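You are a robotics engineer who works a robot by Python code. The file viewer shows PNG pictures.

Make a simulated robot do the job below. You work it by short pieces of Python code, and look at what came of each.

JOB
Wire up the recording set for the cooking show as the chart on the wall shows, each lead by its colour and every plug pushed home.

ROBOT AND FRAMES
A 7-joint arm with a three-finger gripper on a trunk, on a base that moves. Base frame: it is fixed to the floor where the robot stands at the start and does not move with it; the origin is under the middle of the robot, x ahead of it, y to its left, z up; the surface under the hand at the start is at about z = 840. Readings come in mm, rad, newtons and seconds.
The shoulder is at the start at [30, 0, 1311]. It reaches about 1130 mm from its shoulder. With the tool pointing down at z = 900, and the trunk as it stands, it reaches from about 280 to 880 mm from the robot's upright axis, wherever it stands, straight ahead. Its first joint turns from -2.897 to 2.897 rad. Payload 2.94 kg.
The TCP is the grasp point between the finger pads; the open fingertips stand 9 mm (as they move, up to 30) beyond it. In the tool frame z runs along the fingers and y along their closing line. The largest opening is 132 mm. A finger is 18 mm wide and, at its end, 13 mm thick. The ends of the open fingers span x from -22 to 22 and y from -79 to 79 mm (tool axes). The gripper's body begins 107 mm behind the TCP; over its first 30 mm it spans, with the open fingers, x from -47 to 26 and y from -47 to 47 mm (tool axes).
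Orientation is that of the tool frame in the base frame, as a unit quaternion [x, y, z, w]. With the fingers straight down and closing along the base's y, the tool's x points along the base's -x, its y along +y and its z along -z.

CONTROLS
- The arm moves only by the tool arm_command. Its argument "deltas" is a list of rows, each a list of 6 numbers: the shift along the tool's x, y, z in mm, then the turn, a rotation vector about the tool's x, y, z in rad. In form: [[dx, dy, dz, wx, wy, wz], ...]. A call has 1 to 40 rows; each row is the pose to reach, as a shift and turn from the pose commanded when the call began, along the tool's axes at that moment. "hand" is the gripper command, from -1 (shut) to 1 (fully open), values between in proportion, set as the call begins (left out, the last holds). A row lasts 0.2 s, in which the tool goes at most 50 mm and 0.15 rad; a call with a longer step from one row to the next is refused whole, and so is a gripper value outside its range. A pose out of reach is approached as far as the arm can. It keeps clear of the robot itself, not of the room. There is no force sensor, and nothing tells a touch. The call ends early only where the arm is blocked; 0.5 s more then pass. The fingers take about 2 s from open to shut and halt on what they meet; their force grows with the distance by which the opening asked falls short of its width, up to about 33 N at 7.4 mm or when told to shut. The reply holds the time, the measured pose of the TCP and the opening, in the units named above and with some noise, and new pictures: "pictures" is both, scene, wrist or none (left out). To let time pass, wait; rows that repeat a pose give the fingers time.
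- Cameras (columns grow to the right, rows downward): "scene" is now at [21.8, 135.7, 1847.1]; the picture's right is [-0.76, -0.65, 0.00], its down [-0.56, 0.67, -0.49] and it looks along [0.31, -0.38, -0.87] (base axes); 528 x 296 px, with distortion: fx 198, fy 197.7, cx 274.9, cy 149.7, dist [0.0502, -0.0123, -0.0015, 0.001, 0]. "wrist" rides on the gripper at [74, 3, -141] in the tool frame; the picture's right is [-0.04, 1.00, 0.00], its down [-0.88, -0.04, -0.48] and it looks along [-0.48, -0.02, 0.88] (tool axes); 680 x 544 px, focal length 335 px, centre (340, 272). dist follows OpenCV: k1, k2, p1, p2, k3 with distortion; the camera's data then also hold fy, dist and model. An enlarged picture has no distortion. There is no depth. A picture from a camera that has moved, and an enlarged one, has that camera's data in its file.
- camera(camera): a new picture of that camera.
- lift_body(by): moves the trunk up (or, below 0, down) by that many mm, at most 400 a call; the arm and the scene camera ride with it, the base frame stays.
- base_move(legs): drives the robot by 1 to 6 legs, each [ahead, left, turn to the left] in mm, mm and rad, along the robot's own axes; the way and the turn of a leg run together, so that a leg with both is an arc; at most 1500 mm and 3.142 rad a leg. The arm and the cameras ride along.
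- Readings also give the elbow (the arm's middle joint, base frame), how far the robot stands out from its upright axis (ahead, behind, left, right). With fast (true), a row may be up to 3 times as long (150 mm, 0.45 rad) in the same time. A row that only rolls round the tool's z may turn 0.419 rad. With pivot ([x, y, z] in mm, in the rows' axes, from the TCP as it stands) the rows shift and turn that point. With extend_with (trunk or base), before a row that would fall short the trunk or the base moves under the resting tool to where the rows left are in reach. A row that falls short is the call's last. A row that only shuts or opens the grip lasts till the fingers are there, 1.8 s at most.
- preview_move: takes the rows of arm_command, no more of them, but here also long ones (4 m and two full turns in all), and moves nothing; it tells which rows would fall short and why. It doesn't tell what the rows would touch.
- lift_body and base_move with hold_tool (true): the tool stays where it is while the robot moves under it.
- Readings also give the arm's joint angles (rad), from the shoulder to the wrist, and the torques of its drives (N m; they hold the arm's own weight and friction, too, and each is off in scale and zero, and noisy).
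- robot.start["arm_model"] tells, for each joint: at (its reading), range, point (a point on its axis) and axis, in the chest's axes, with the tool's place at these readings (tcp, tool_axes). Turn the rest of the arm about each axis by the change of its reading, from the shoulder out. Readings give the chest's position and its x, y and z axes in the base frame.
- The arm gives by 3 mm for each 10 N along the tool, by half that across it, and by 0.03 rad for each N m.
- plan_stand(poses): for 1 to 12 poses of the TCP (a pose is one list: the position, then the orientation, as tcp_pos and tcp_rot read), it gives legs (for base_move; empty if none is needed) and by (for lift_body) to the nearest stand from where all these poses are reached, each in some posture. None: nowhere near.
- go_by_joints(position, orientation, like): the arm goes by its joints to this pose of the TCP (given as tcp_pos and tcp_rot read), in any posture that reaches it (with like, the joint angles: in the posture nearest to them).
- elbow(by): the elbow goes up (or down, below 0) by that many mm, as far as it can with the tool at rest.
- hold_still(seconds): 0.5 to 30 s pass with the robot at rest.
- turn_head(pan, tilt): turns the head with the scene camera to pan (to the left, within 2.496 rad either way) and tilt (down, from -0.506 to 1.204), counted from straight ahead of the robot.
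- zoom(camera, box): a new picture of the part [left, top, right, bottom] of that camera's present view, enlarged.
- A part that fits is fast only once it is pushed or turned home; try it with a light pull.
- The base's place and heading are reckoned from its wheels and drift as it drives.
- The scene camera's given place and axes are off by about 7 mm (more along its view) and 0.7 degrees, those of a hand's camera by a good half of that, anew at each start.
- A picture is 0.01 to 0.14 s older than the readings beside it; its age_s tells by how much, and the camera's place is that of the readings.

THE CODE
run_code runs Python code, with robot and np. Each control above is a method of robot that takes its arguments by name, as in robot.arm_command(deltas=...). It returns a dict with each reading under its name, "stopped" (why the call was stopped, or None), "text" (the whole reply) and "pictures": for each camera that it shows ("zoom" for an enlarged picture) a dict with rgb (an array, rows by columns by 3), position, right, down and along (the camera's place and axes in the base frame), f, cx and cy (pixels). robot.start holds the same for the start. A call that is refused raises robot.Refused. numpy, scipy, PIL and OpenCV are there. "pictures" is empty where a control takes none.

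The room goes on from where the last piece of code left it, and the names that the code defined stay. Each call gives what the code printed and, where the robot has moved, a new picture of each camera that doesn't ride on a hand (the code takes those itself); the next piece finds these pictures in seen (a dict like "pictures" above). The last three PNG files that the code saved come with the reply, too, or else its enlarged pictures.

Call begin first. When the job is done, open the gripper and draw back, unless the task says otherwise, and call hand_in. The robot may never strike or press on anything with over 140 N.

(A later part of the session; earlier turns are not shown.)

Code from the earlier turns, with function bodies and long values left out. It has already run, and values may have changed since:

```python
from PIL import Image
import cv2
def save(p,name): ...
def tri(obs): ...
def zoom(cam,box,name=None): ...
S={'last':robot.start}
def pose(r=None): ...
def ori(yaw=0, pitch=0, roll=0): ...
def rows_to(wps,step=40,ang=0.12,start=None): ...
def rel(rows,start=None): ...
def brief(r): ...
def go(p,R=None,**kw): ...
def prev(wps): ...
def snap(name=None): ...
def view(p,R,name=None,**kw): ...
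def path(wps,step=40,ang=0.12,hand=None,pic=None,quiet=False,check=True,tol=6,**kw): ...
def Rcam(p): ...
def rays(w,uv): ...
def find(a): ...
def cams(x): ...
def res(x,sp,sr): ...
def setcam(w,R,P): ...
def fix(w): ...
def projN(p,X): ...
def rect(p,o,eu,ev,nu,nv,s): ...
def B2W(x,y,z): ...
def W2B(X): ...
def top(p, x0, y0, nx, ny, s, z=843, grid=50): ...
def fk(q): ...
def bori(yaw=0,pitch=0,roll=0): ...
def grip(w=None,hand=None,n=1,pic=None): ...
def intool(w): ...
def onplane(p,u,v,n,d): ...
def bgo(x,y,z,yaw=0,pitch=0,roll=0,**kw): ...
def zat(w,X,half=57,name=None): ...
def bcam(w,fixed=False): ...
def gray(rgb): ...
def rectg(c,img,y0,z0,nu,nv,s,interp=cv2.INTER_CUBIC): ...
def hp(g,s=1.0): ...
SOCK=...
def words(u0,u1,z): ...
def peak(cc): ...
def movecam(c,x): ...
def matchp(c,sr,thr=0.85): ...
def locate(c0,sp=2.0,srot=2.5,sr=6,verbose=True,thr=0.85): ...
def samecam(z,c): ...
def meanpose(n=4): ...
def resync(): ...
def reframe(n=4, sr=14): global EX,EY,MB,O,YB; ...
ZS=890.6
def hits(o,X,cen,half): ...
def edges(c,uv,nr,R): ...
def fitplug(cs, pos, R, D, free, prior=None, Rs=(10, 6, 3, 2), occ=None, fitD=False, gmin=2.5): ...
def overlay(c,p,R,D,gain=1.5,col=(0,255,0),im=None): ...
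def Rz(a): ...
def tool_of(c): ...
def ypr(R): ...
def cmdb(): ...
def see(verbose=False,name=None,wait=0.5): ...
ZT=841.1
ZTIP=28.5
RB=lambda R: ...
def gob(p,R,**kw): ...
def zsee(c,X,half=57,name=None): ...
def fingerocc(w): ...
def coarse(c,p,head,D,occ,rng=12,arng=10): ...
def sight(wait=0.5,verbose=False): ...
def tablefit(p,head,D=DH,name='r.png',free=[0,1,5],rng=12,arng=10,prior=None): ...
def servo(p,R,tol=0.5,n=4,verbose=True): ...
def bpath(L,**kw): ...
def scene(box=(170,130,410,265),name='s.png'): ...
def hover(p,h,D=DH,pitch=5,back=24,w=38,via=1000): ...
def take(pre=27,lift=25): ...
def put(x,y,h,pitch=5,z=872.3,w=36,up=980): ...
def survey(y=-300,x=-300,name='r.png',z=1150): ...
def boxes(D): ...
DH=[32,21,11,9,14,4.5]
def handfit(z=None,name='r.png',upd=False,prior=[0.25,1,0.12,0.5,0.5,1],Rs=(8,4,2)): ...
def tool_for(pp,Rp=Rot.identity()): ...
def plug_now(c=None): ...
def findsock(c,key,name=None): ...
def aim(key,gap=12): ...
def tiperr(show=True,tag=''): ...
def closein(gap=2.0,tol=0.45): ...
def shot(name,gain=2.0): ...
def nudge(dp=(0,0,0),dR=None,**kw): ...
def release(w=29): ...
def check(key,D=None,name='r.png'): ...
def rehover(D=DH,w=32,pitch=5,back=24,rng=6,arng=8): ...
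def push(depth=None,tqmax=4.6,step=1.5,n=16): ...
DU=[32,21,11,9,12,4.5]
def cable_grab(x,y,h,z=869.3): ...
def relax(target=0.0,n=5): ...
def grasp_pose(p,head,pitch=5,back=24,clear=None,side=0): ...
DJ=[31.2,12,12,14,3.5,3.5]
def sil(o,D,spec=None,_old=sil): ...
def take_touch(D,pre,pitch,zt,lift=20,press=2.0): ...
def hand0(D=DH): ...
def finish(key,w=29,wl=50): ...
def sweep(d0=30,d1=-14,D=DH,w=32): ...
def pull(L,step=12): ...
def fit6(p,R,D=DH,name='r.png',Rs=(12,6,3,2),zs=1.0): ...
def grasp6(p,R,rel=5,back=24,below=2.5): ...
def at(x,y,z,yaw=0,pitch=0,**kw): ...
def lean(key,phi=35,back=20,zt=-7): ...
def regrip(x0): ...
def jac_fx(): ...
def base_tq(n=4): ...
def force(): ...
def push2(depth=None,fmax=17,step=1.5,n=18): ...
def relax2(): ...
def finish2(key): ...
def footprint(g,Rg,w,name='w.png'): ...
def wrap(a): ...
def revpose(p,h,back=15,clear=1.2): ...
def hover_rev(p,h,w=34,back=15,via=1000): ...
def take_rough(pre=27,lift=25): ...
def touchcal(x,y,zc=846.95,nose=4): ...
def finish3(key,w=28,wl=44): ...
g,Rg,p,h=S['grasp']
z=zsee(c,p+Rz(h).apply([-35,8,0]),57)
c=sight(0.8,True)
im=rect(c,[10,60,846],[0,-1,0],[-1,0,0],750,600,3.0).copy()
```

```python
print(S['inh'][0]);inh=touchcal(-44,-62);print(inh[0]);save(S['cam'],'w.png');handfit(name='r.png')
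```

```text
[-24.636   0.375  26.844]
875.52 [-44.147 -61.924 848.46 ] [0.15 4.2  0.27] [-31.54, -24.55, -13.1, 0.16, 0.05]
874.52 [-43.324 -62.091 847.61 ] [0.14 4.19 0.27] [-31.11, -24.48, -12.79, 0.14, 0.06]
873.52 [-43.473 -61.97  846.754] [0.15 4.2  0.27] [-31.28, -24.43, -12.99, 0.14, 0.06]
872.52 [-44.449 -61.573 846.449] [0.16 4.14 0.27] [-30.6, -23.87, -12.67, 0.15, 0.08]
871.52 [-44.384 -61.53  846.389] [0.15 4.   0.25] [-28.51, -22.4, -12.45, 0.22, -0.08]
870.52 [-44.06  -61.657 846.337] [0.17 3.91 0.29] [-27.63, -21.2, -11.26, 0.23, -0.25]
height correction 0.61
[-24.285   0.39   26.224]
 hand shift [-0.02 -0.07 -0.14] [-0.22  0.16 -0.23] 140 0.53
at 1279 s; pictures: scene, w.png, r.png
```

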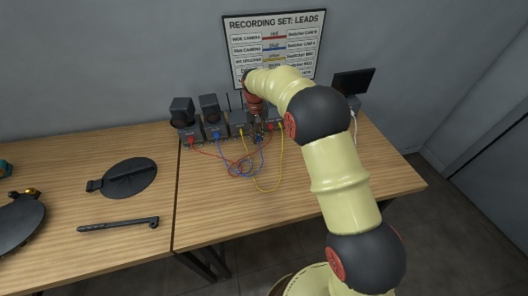

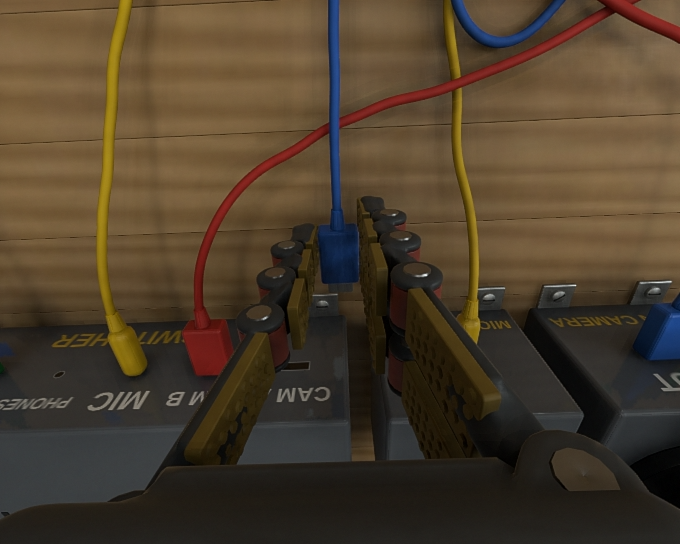

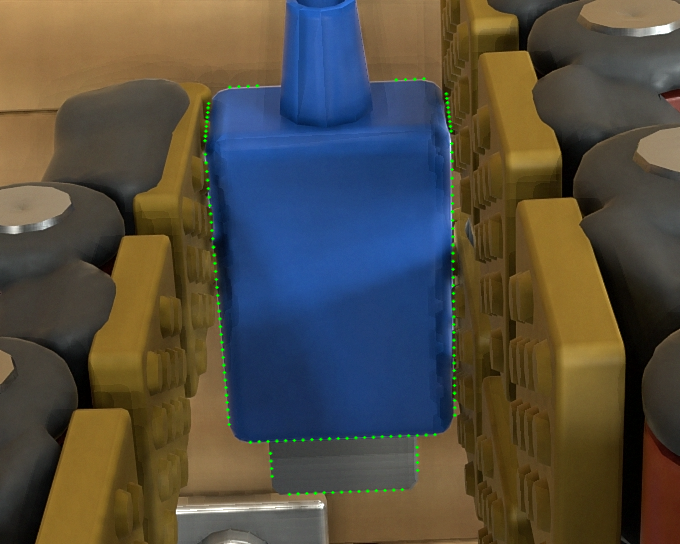

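```python
S['inh']=inh;nudge([0,0,25],step=10);aim('CAMA');handfit(name=None,upd=True);print(S['inh'][0]);tiperr()
```

```text
t 1282.1 tcp [717.  -90.  913.8] yaw/pitch/roll [4.03 4.95 0.4 ] w 20.9 err [-0.499  1.872 -0.724] stop None
 servo 0 err [ 0.37 -1.44  1.23] [-0.32 -0.12 -0.03] True
 servo 1 err [-0.17 -0.46 -0.04] [ 0.22 -0.29 -0.03] True
 servo 2 err [ 0.16  0.4  -0.08] [-0.07  0.25 -0.02] True
 servo 3 err [ 0.25  0.41 -0.19] [-0.08  0.25 -0.02] True
locate n 19 d [-0.89 -0.15  1.    1.88 -0.63  0.7 ] sd [0.17 0.11 0.14 0.3  1.04 0.29] rms 0.042
 hand shift [ 0.01 -0.1  -0.14] [-0.08 -0.1  -0.32] 138 0.93
 socket CAMA [ 0.    0.16 -0.03] ncc 0.95
tip - socket [-12.146  -0.518   0.375] plug rpy [ 0.081 -0.25   0.02 ]
 hand shift [ 0.01 -0.1  -0.14] [-0.07 -0.1  -0.34] 138 0.96
[-24.294   0.289  26.366]
 tip [-12.12  -0.67   0.26] rpy [ 0.01 -0.35 -0.32] cmd [-47.19 -92.28 915.67] w 20.9 fix True tq [-0.18, -31.06, -24.63, -13.8, 0.18, -0.12, 0.02]
at 1286 s; pictures: scene, w.png, z1.png
```

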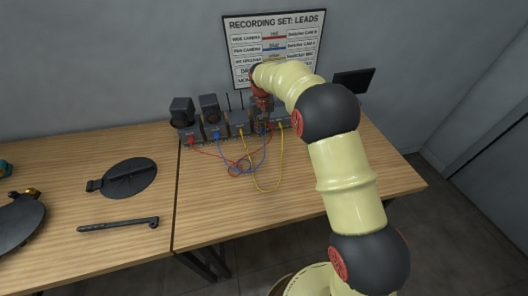

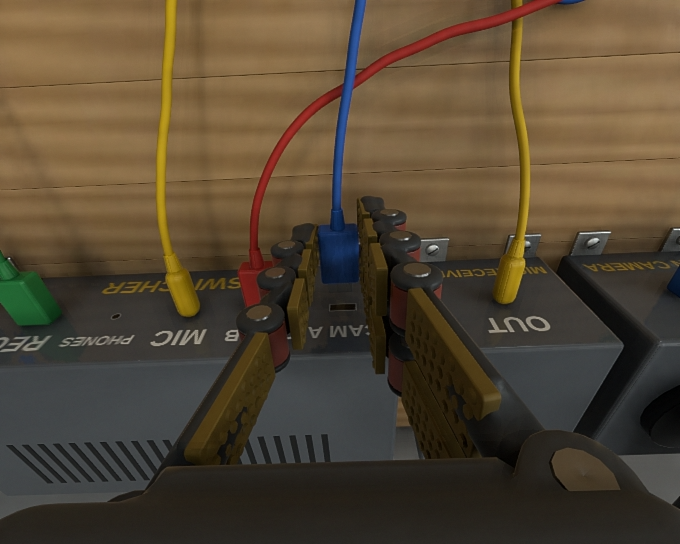

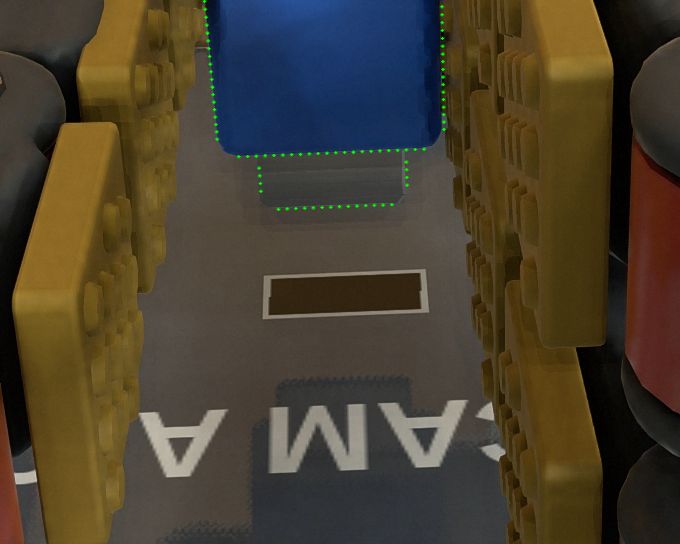

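```python
S['sock']=S['sock']+[0,0,0.05];closein();base_tq(3);e=push2()
c=sight();save(c,'w.png');z=zsee(c,[-14,SOCK['CAMA'],ZS]);Image.fromarray(np.clip(z['rgb']*1.8,0,255).astype(np.uint8)).save('z1.png')
```

```text
tip [-12.12  -0.67   0.2 ] rpy [ 0.01 -0.35 -0.32] cmd [-47.19 -92.28 915.67] w 20.9 fix True tq [-0.3, -30.96, -24.42, -13.8, 0.11, -0.11, 0.03]
 tip [-1.67  0.32 -0.29] rpy [ 0.03 -0.35 -0.31] cmd [-37.07 -91.62 915.47] w 20.9 fix True tq [-0.37, -32.08, -24.87, -13.44, 0.13, -0.13, -0.02]
baseline [ -0.157 -31.747 -25.073 -13.677   0.113  -0.127   0.033] per N [ 0.059 -0.072 -0.277 -0.405 -0.022 -0.289  0.   ]
tip [-0.78  0.18 -0.15] F 0.1 [ 0.  -0.4 -0.3] 20.9 True
tip [0.83 0.82 0.24] F 2.0 [ 0.  -0.3 -0.3] 20.9 True
tip [1.85 0.54 0.22] F 3.5 [ 0.  -0.3 -0.3] 20.9 True
tip [2.49 0.43 0.24] F 5.9 [-0.  -0.2 -0.4] 20.9 True
tip [3.46 0.25 0.23] F 7.7 [-0.1 -0.1 -0.4] 20.9 True
tip [4.08 0.23 0.24] F 9.7 [-0.   0.  -0.4] 20.9 True
tip [4.88 0.22 0.23] F 12.6 [-0.   0.2 -0.3] 20.9 True
tip [7.85 0.23 0.22] F 9.1 [-0.1  0.  -0.4] 20.9 True
tip [8.95 0.22 0.2 ] F 9.9 [-0.   0.1 -0.3] 20.9 True
tip [9.01 0.24 0.18] F 12.8 [-0.   0.2 -0.3] 20.9 True
tip [9.03 0.22 0.16] F 17.1 [-0.1  0.4 -0.3] 20.9 True
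at 1301 s; pictures: scene, w.png, z1.png
```

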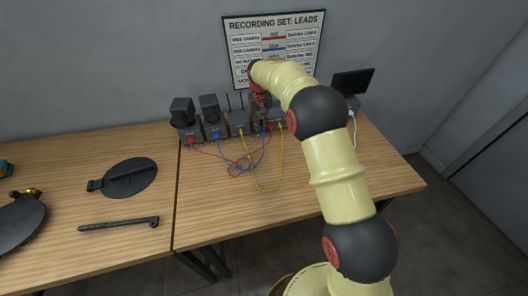

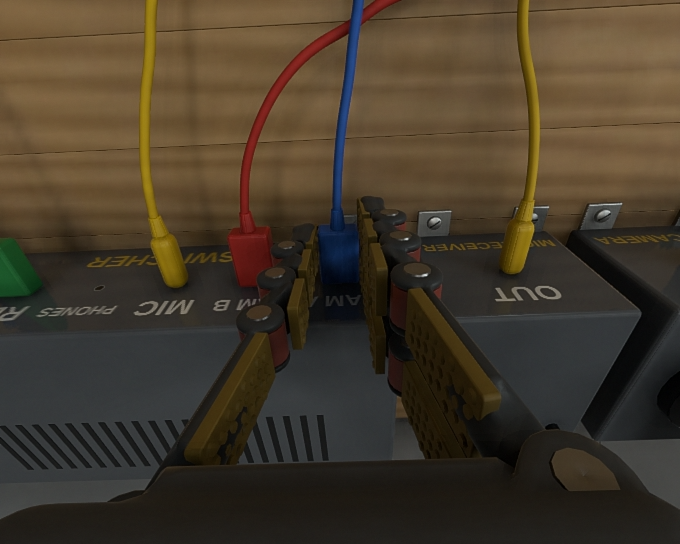

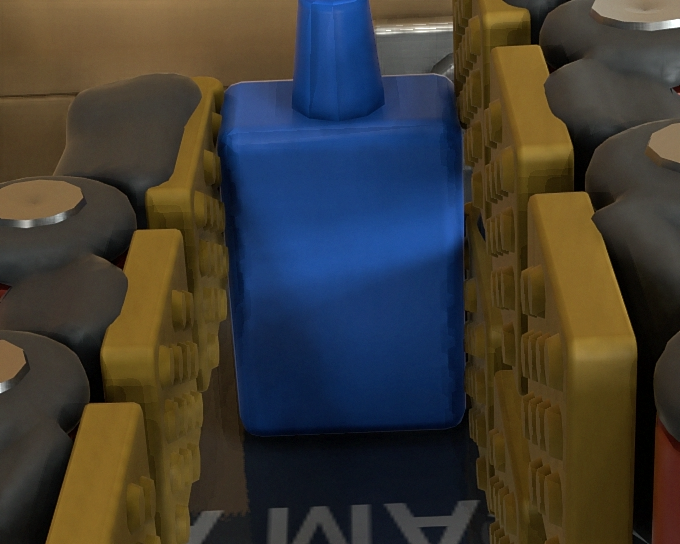

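```python
finish3('CAMA'); save(S['cam'],'w.png'); print(tool_of(S['cam'])[0])
```

```text
[9.047 0.237 0.137] 20.777824948463607
relax [9.06 0.24 0.18] 11.8
relax [9.05 0.25 0.23] 2.9
relax [9.04 0.25 0.24] 0.7
pull [8.988 0.248 0.296] -5.537126335532896
[8.979 0.227 0.25 ] 2.3173482390705855
relax [8.98 0.23 0.26] 1.2
CAMA body front at [0.13 0.38 0.  ] [ 0.    0.   -0.25] {'n': 118, 'med': 0.29, 'sd': array([0.03, 0.03, 0.11])}
[-38.938 -89.846 962.35 ]
at 1314 s; pictures: scene, z1.png, w.png
```

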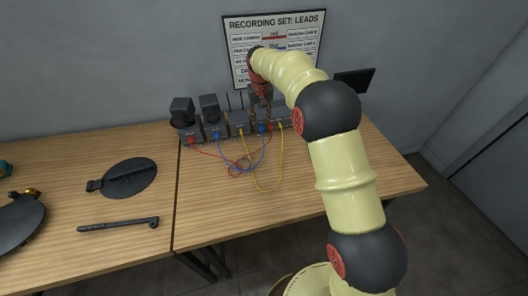

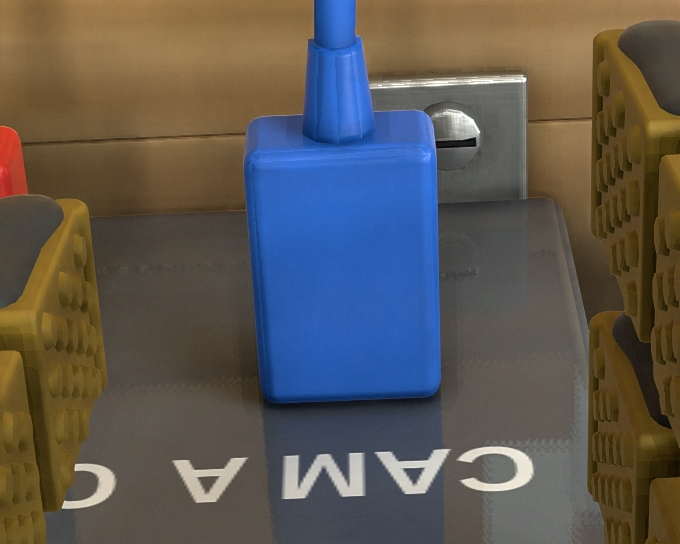

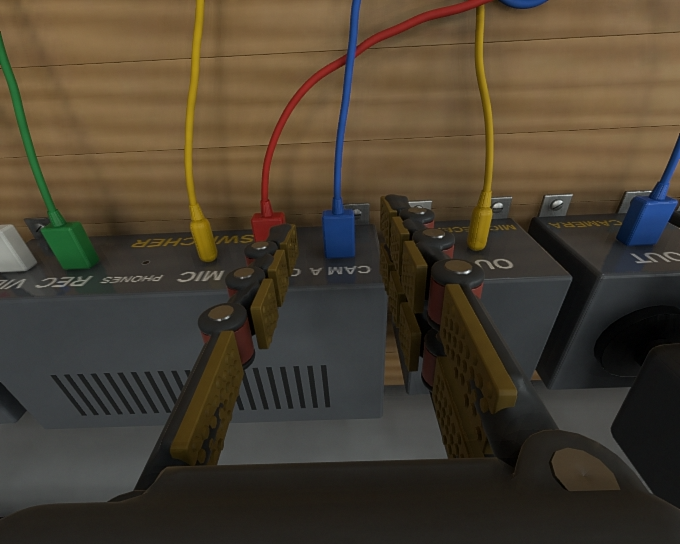

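```python
print(DH,DU,DJ)
nudge([-45,0,10],step=15);grip(50)
Ds=dict(WIDE=DH,PAN=DH,RX=DJ,CAMA=DH,CAMB=DH,MIC=DJ,REC=DU,VIEW=DH,DRIVE=DU,MON=DH)
ims={};res={}
for k in ['CAMA','CAMB','MIC','REC','VIEW','DRIVE','MON']:
    bpath([(-105,SOCK[k],965,0,15)],step=25,quiet=True)
    try: res[k]=check(k,Ds[k],name='tmp.png')
    except Exception as ex: print(k,ex)
    ims[k]=np.array(Image.open('tmp.png'))
def mont(keys,name):
    L=[cv2.resize(ims[k][::-1,::-1].copy(),(453,363),interpolation=cv2.INTER_AREA) for k in keys]
    while len(L)%2:L.append(np.zeros_like(L[0]))
    n=len(L)//2;Image.fromarray(np.vstack([np.hstack(L[:n]),np.hstack(L[n:])])).save(name)
mont(['CAMA','CAMB','MIC','REC'],'z1.png');mont(['VIEW','DRIVE','MON'],'z2.png');save(S['cam'],'w.png')
```

```text
[32, 21, 11, 9, 14, 4.5] [32, 21, 11, 9, 12, 4.5] [31.2, 12, 12, 14, 3.5, 3.5]
CAMA body front at [0.31 0.39 0.  ] [ 0.    0.   -0.24] {'n': 118, 'med': 0.12, 'sd': array([0.04, 0.04, 0.11])}
CAMB body front at [0.   0.13 0.  ] [ 0.    0.   -0.26] {'n': 118, 'med': 0.2, 'sd': array([0.05, 0.04, 0.12])}
MIC body front at [-0.14  0.29  0.  ] [ 0.    0.   -0.17] {'n': 84, 'med': 0.23, 'sd': array([0.1 , 0.06, 0.2 ])}
REC body front at [0.21 0.23 0.  ] [0.   0.   0.01] {'n': 118, 'med': 0.14, 'sd': array([0.05, 0.04, 0.11])}
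VIEW body front at [0.21 0.35 0.  ] [0.   0.   0.41] {'n': 118, 'med': 0.12, 'sd': array([0.04, 0.04, 0.11])}
DRIVE body front at [ 0.04 -0.18  0.  ] [ 0.    0.   -0.19] {'n': 118, 'med': 0.28, 'sd': array([0.05, 0.05, 0.13])}
MON body front at [0.06 0.15 0.  ] [ 0.    0.   -0.36] {'n': 118, 'med': 0.24, 'sd': array([0.04, 0.05, 0.13])}
at 1328 s; pictures: scene, z1.png, z2.png, w.png
```

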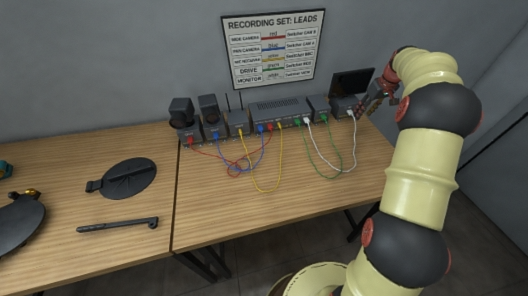

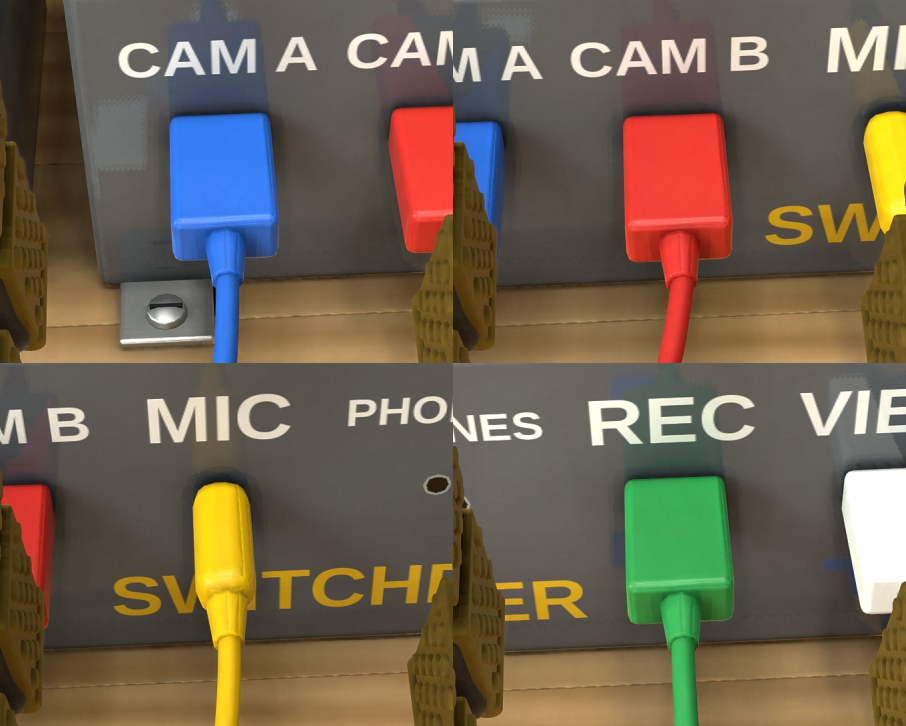

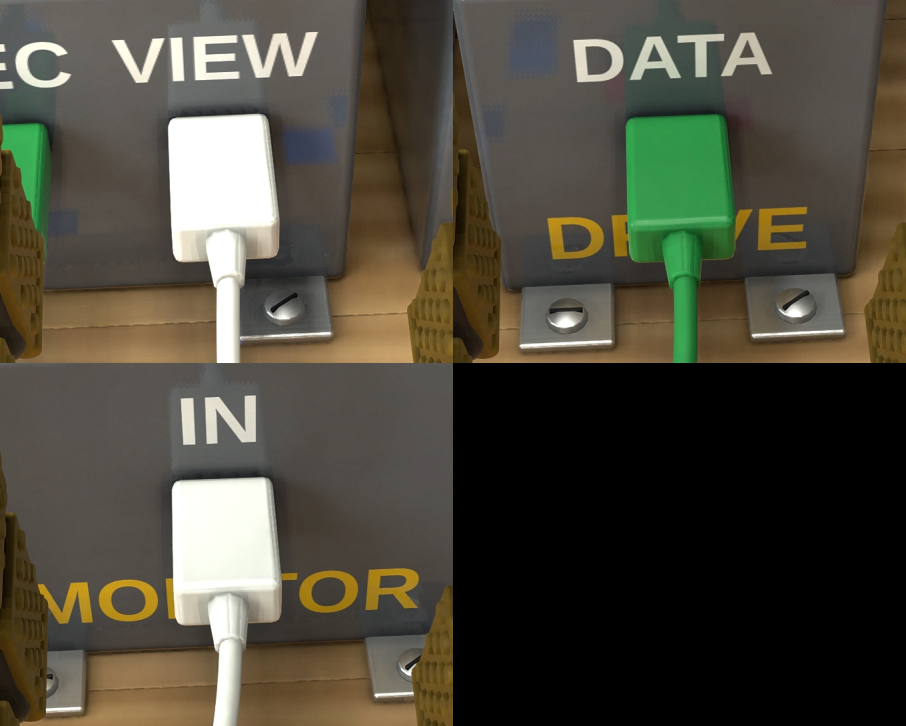

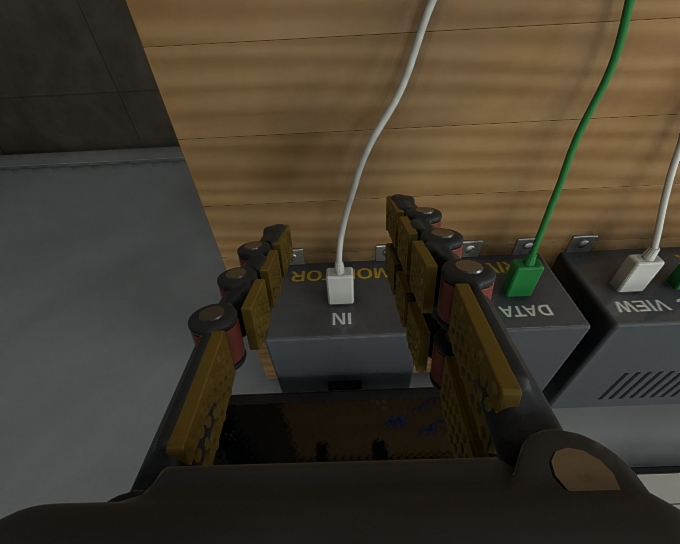

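```python
bpath([(-125,-500,975,0,15),(-125,-50,975,0,15)],step=35,quiet=True)
for k in ['RX','PAN','WIDE']:
    bpath([(-108,SOCK[k],965,0,15)],step=25,quiet=True)
    try: res[k]=check(k,Ds[k],name='tmp.png')
    except Exception as ex: print(k,ex)
    ims[k]=np.array(Image.open('tmp.png'))
mont(['WIDE','PAN','RX'],'z1.png')
bpath([(-190,200,1000,0,12),(-280,0,1100,0,5),(-320,-330,1180,0,0)],step=35,quiet=True);grip(hand=1)
robot.hold_still(seconds=2.0)
z=zoom('scene',(150,0,400,210),'s.png');c=sight();save(c,'w.png');print(S['last']['width'])
```

```text
RX body front at [-0.17  0.    0.  ] [0.   0.   0.04] {'n': 84, 'med': 0.28, 'sd': array([0.1 , 0.06, 0.2 ])}
PAN body front at [0.3  0.03 0.  ] [0.   0.   0.39] {'n': 118, 'med': 0.13, 'sd': array([0.05, 0.04, 0.11])}
WIDE body front at [0.29 0.11 0.  ] [0.   0.   0.53] {'n': 118, 'med': 0.25, 'sd': array([0.05, 0.04, 0.13])}
132.1
at 1347 s; pictures: scene, z1.png, s.png, w.png
```

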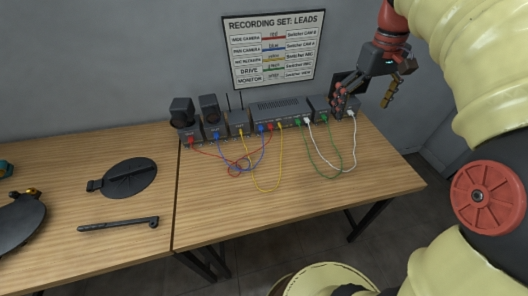

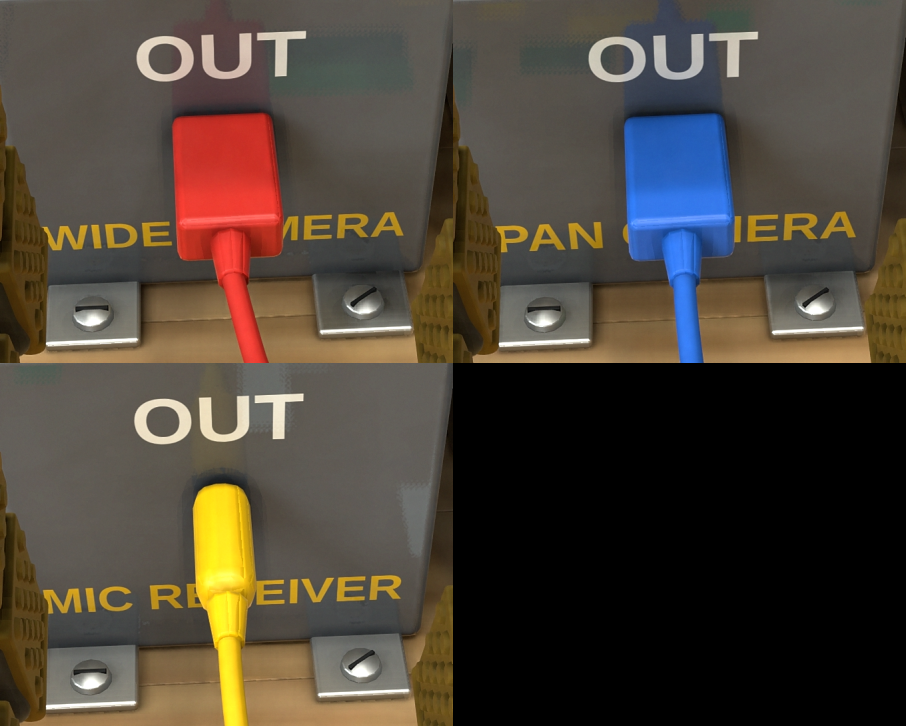

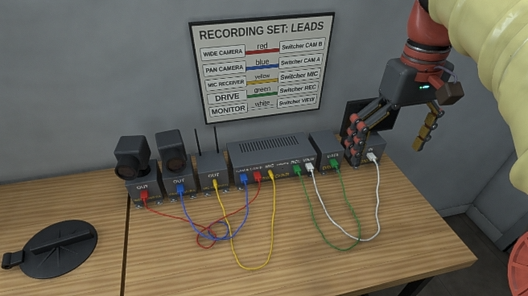

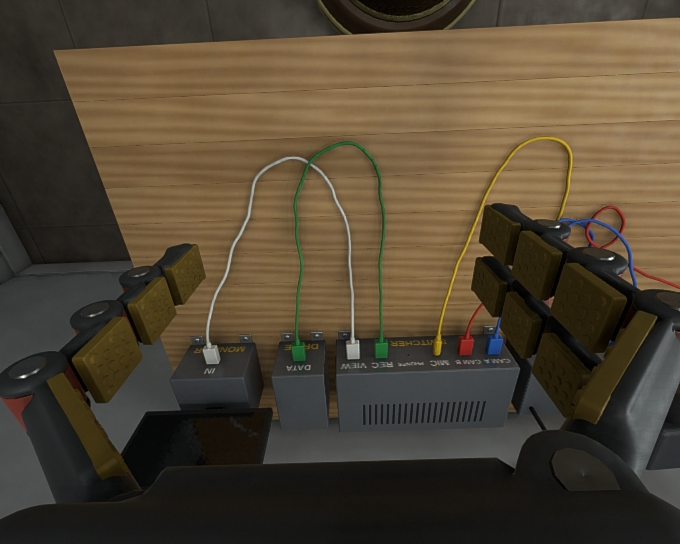

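```python
zoom('scene',(205,5,345,92),'z1.png')
Image.fromarray(robot.start['pictures']['scene']['rgb']).resize((1056,592)).save('z2.png')
r=robot.camera(camera='scene');Image.fromarray(r['pictures']['scene']['rgb']).resize((1056,592)).save('s.png')
```

```text
at 1347 s; pictures: z1.png, z2.png, s.png
```

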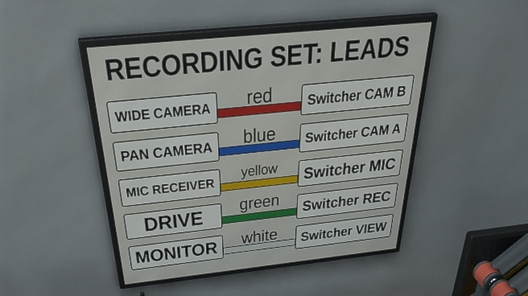

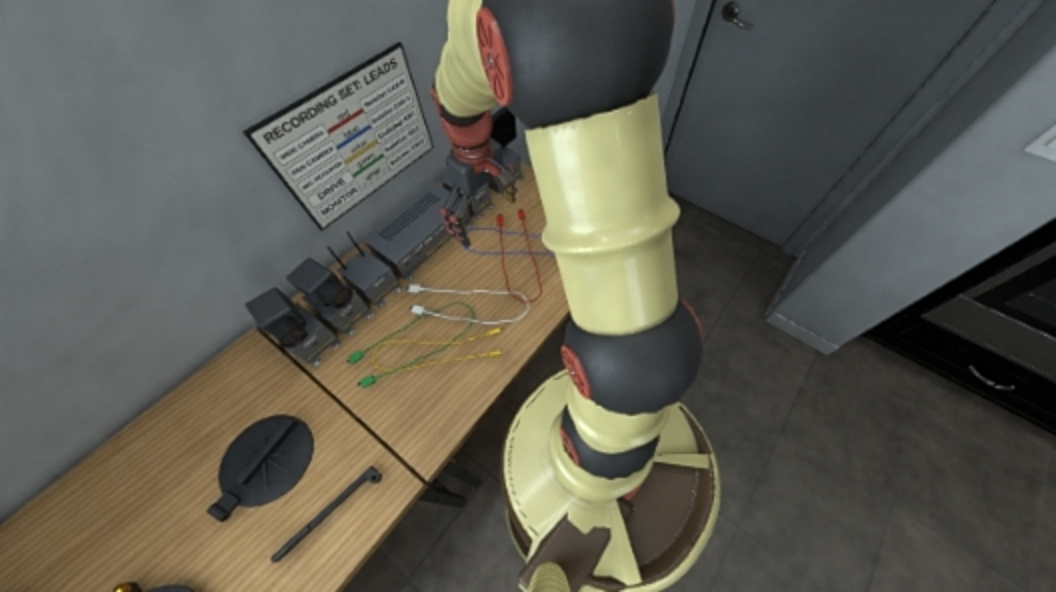

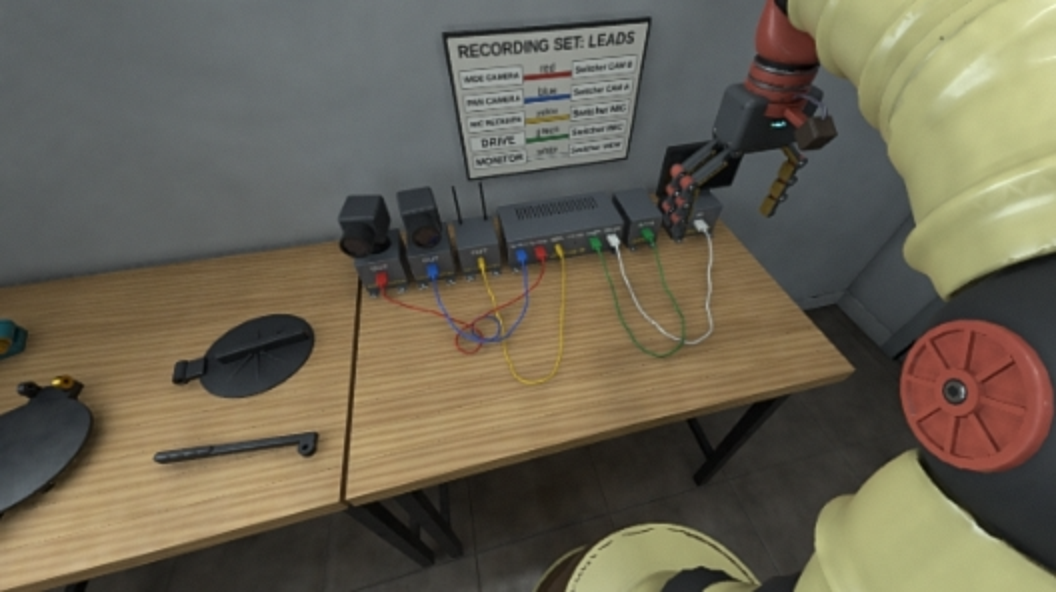

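Request:
hand_in()

```text
Handed in.
```

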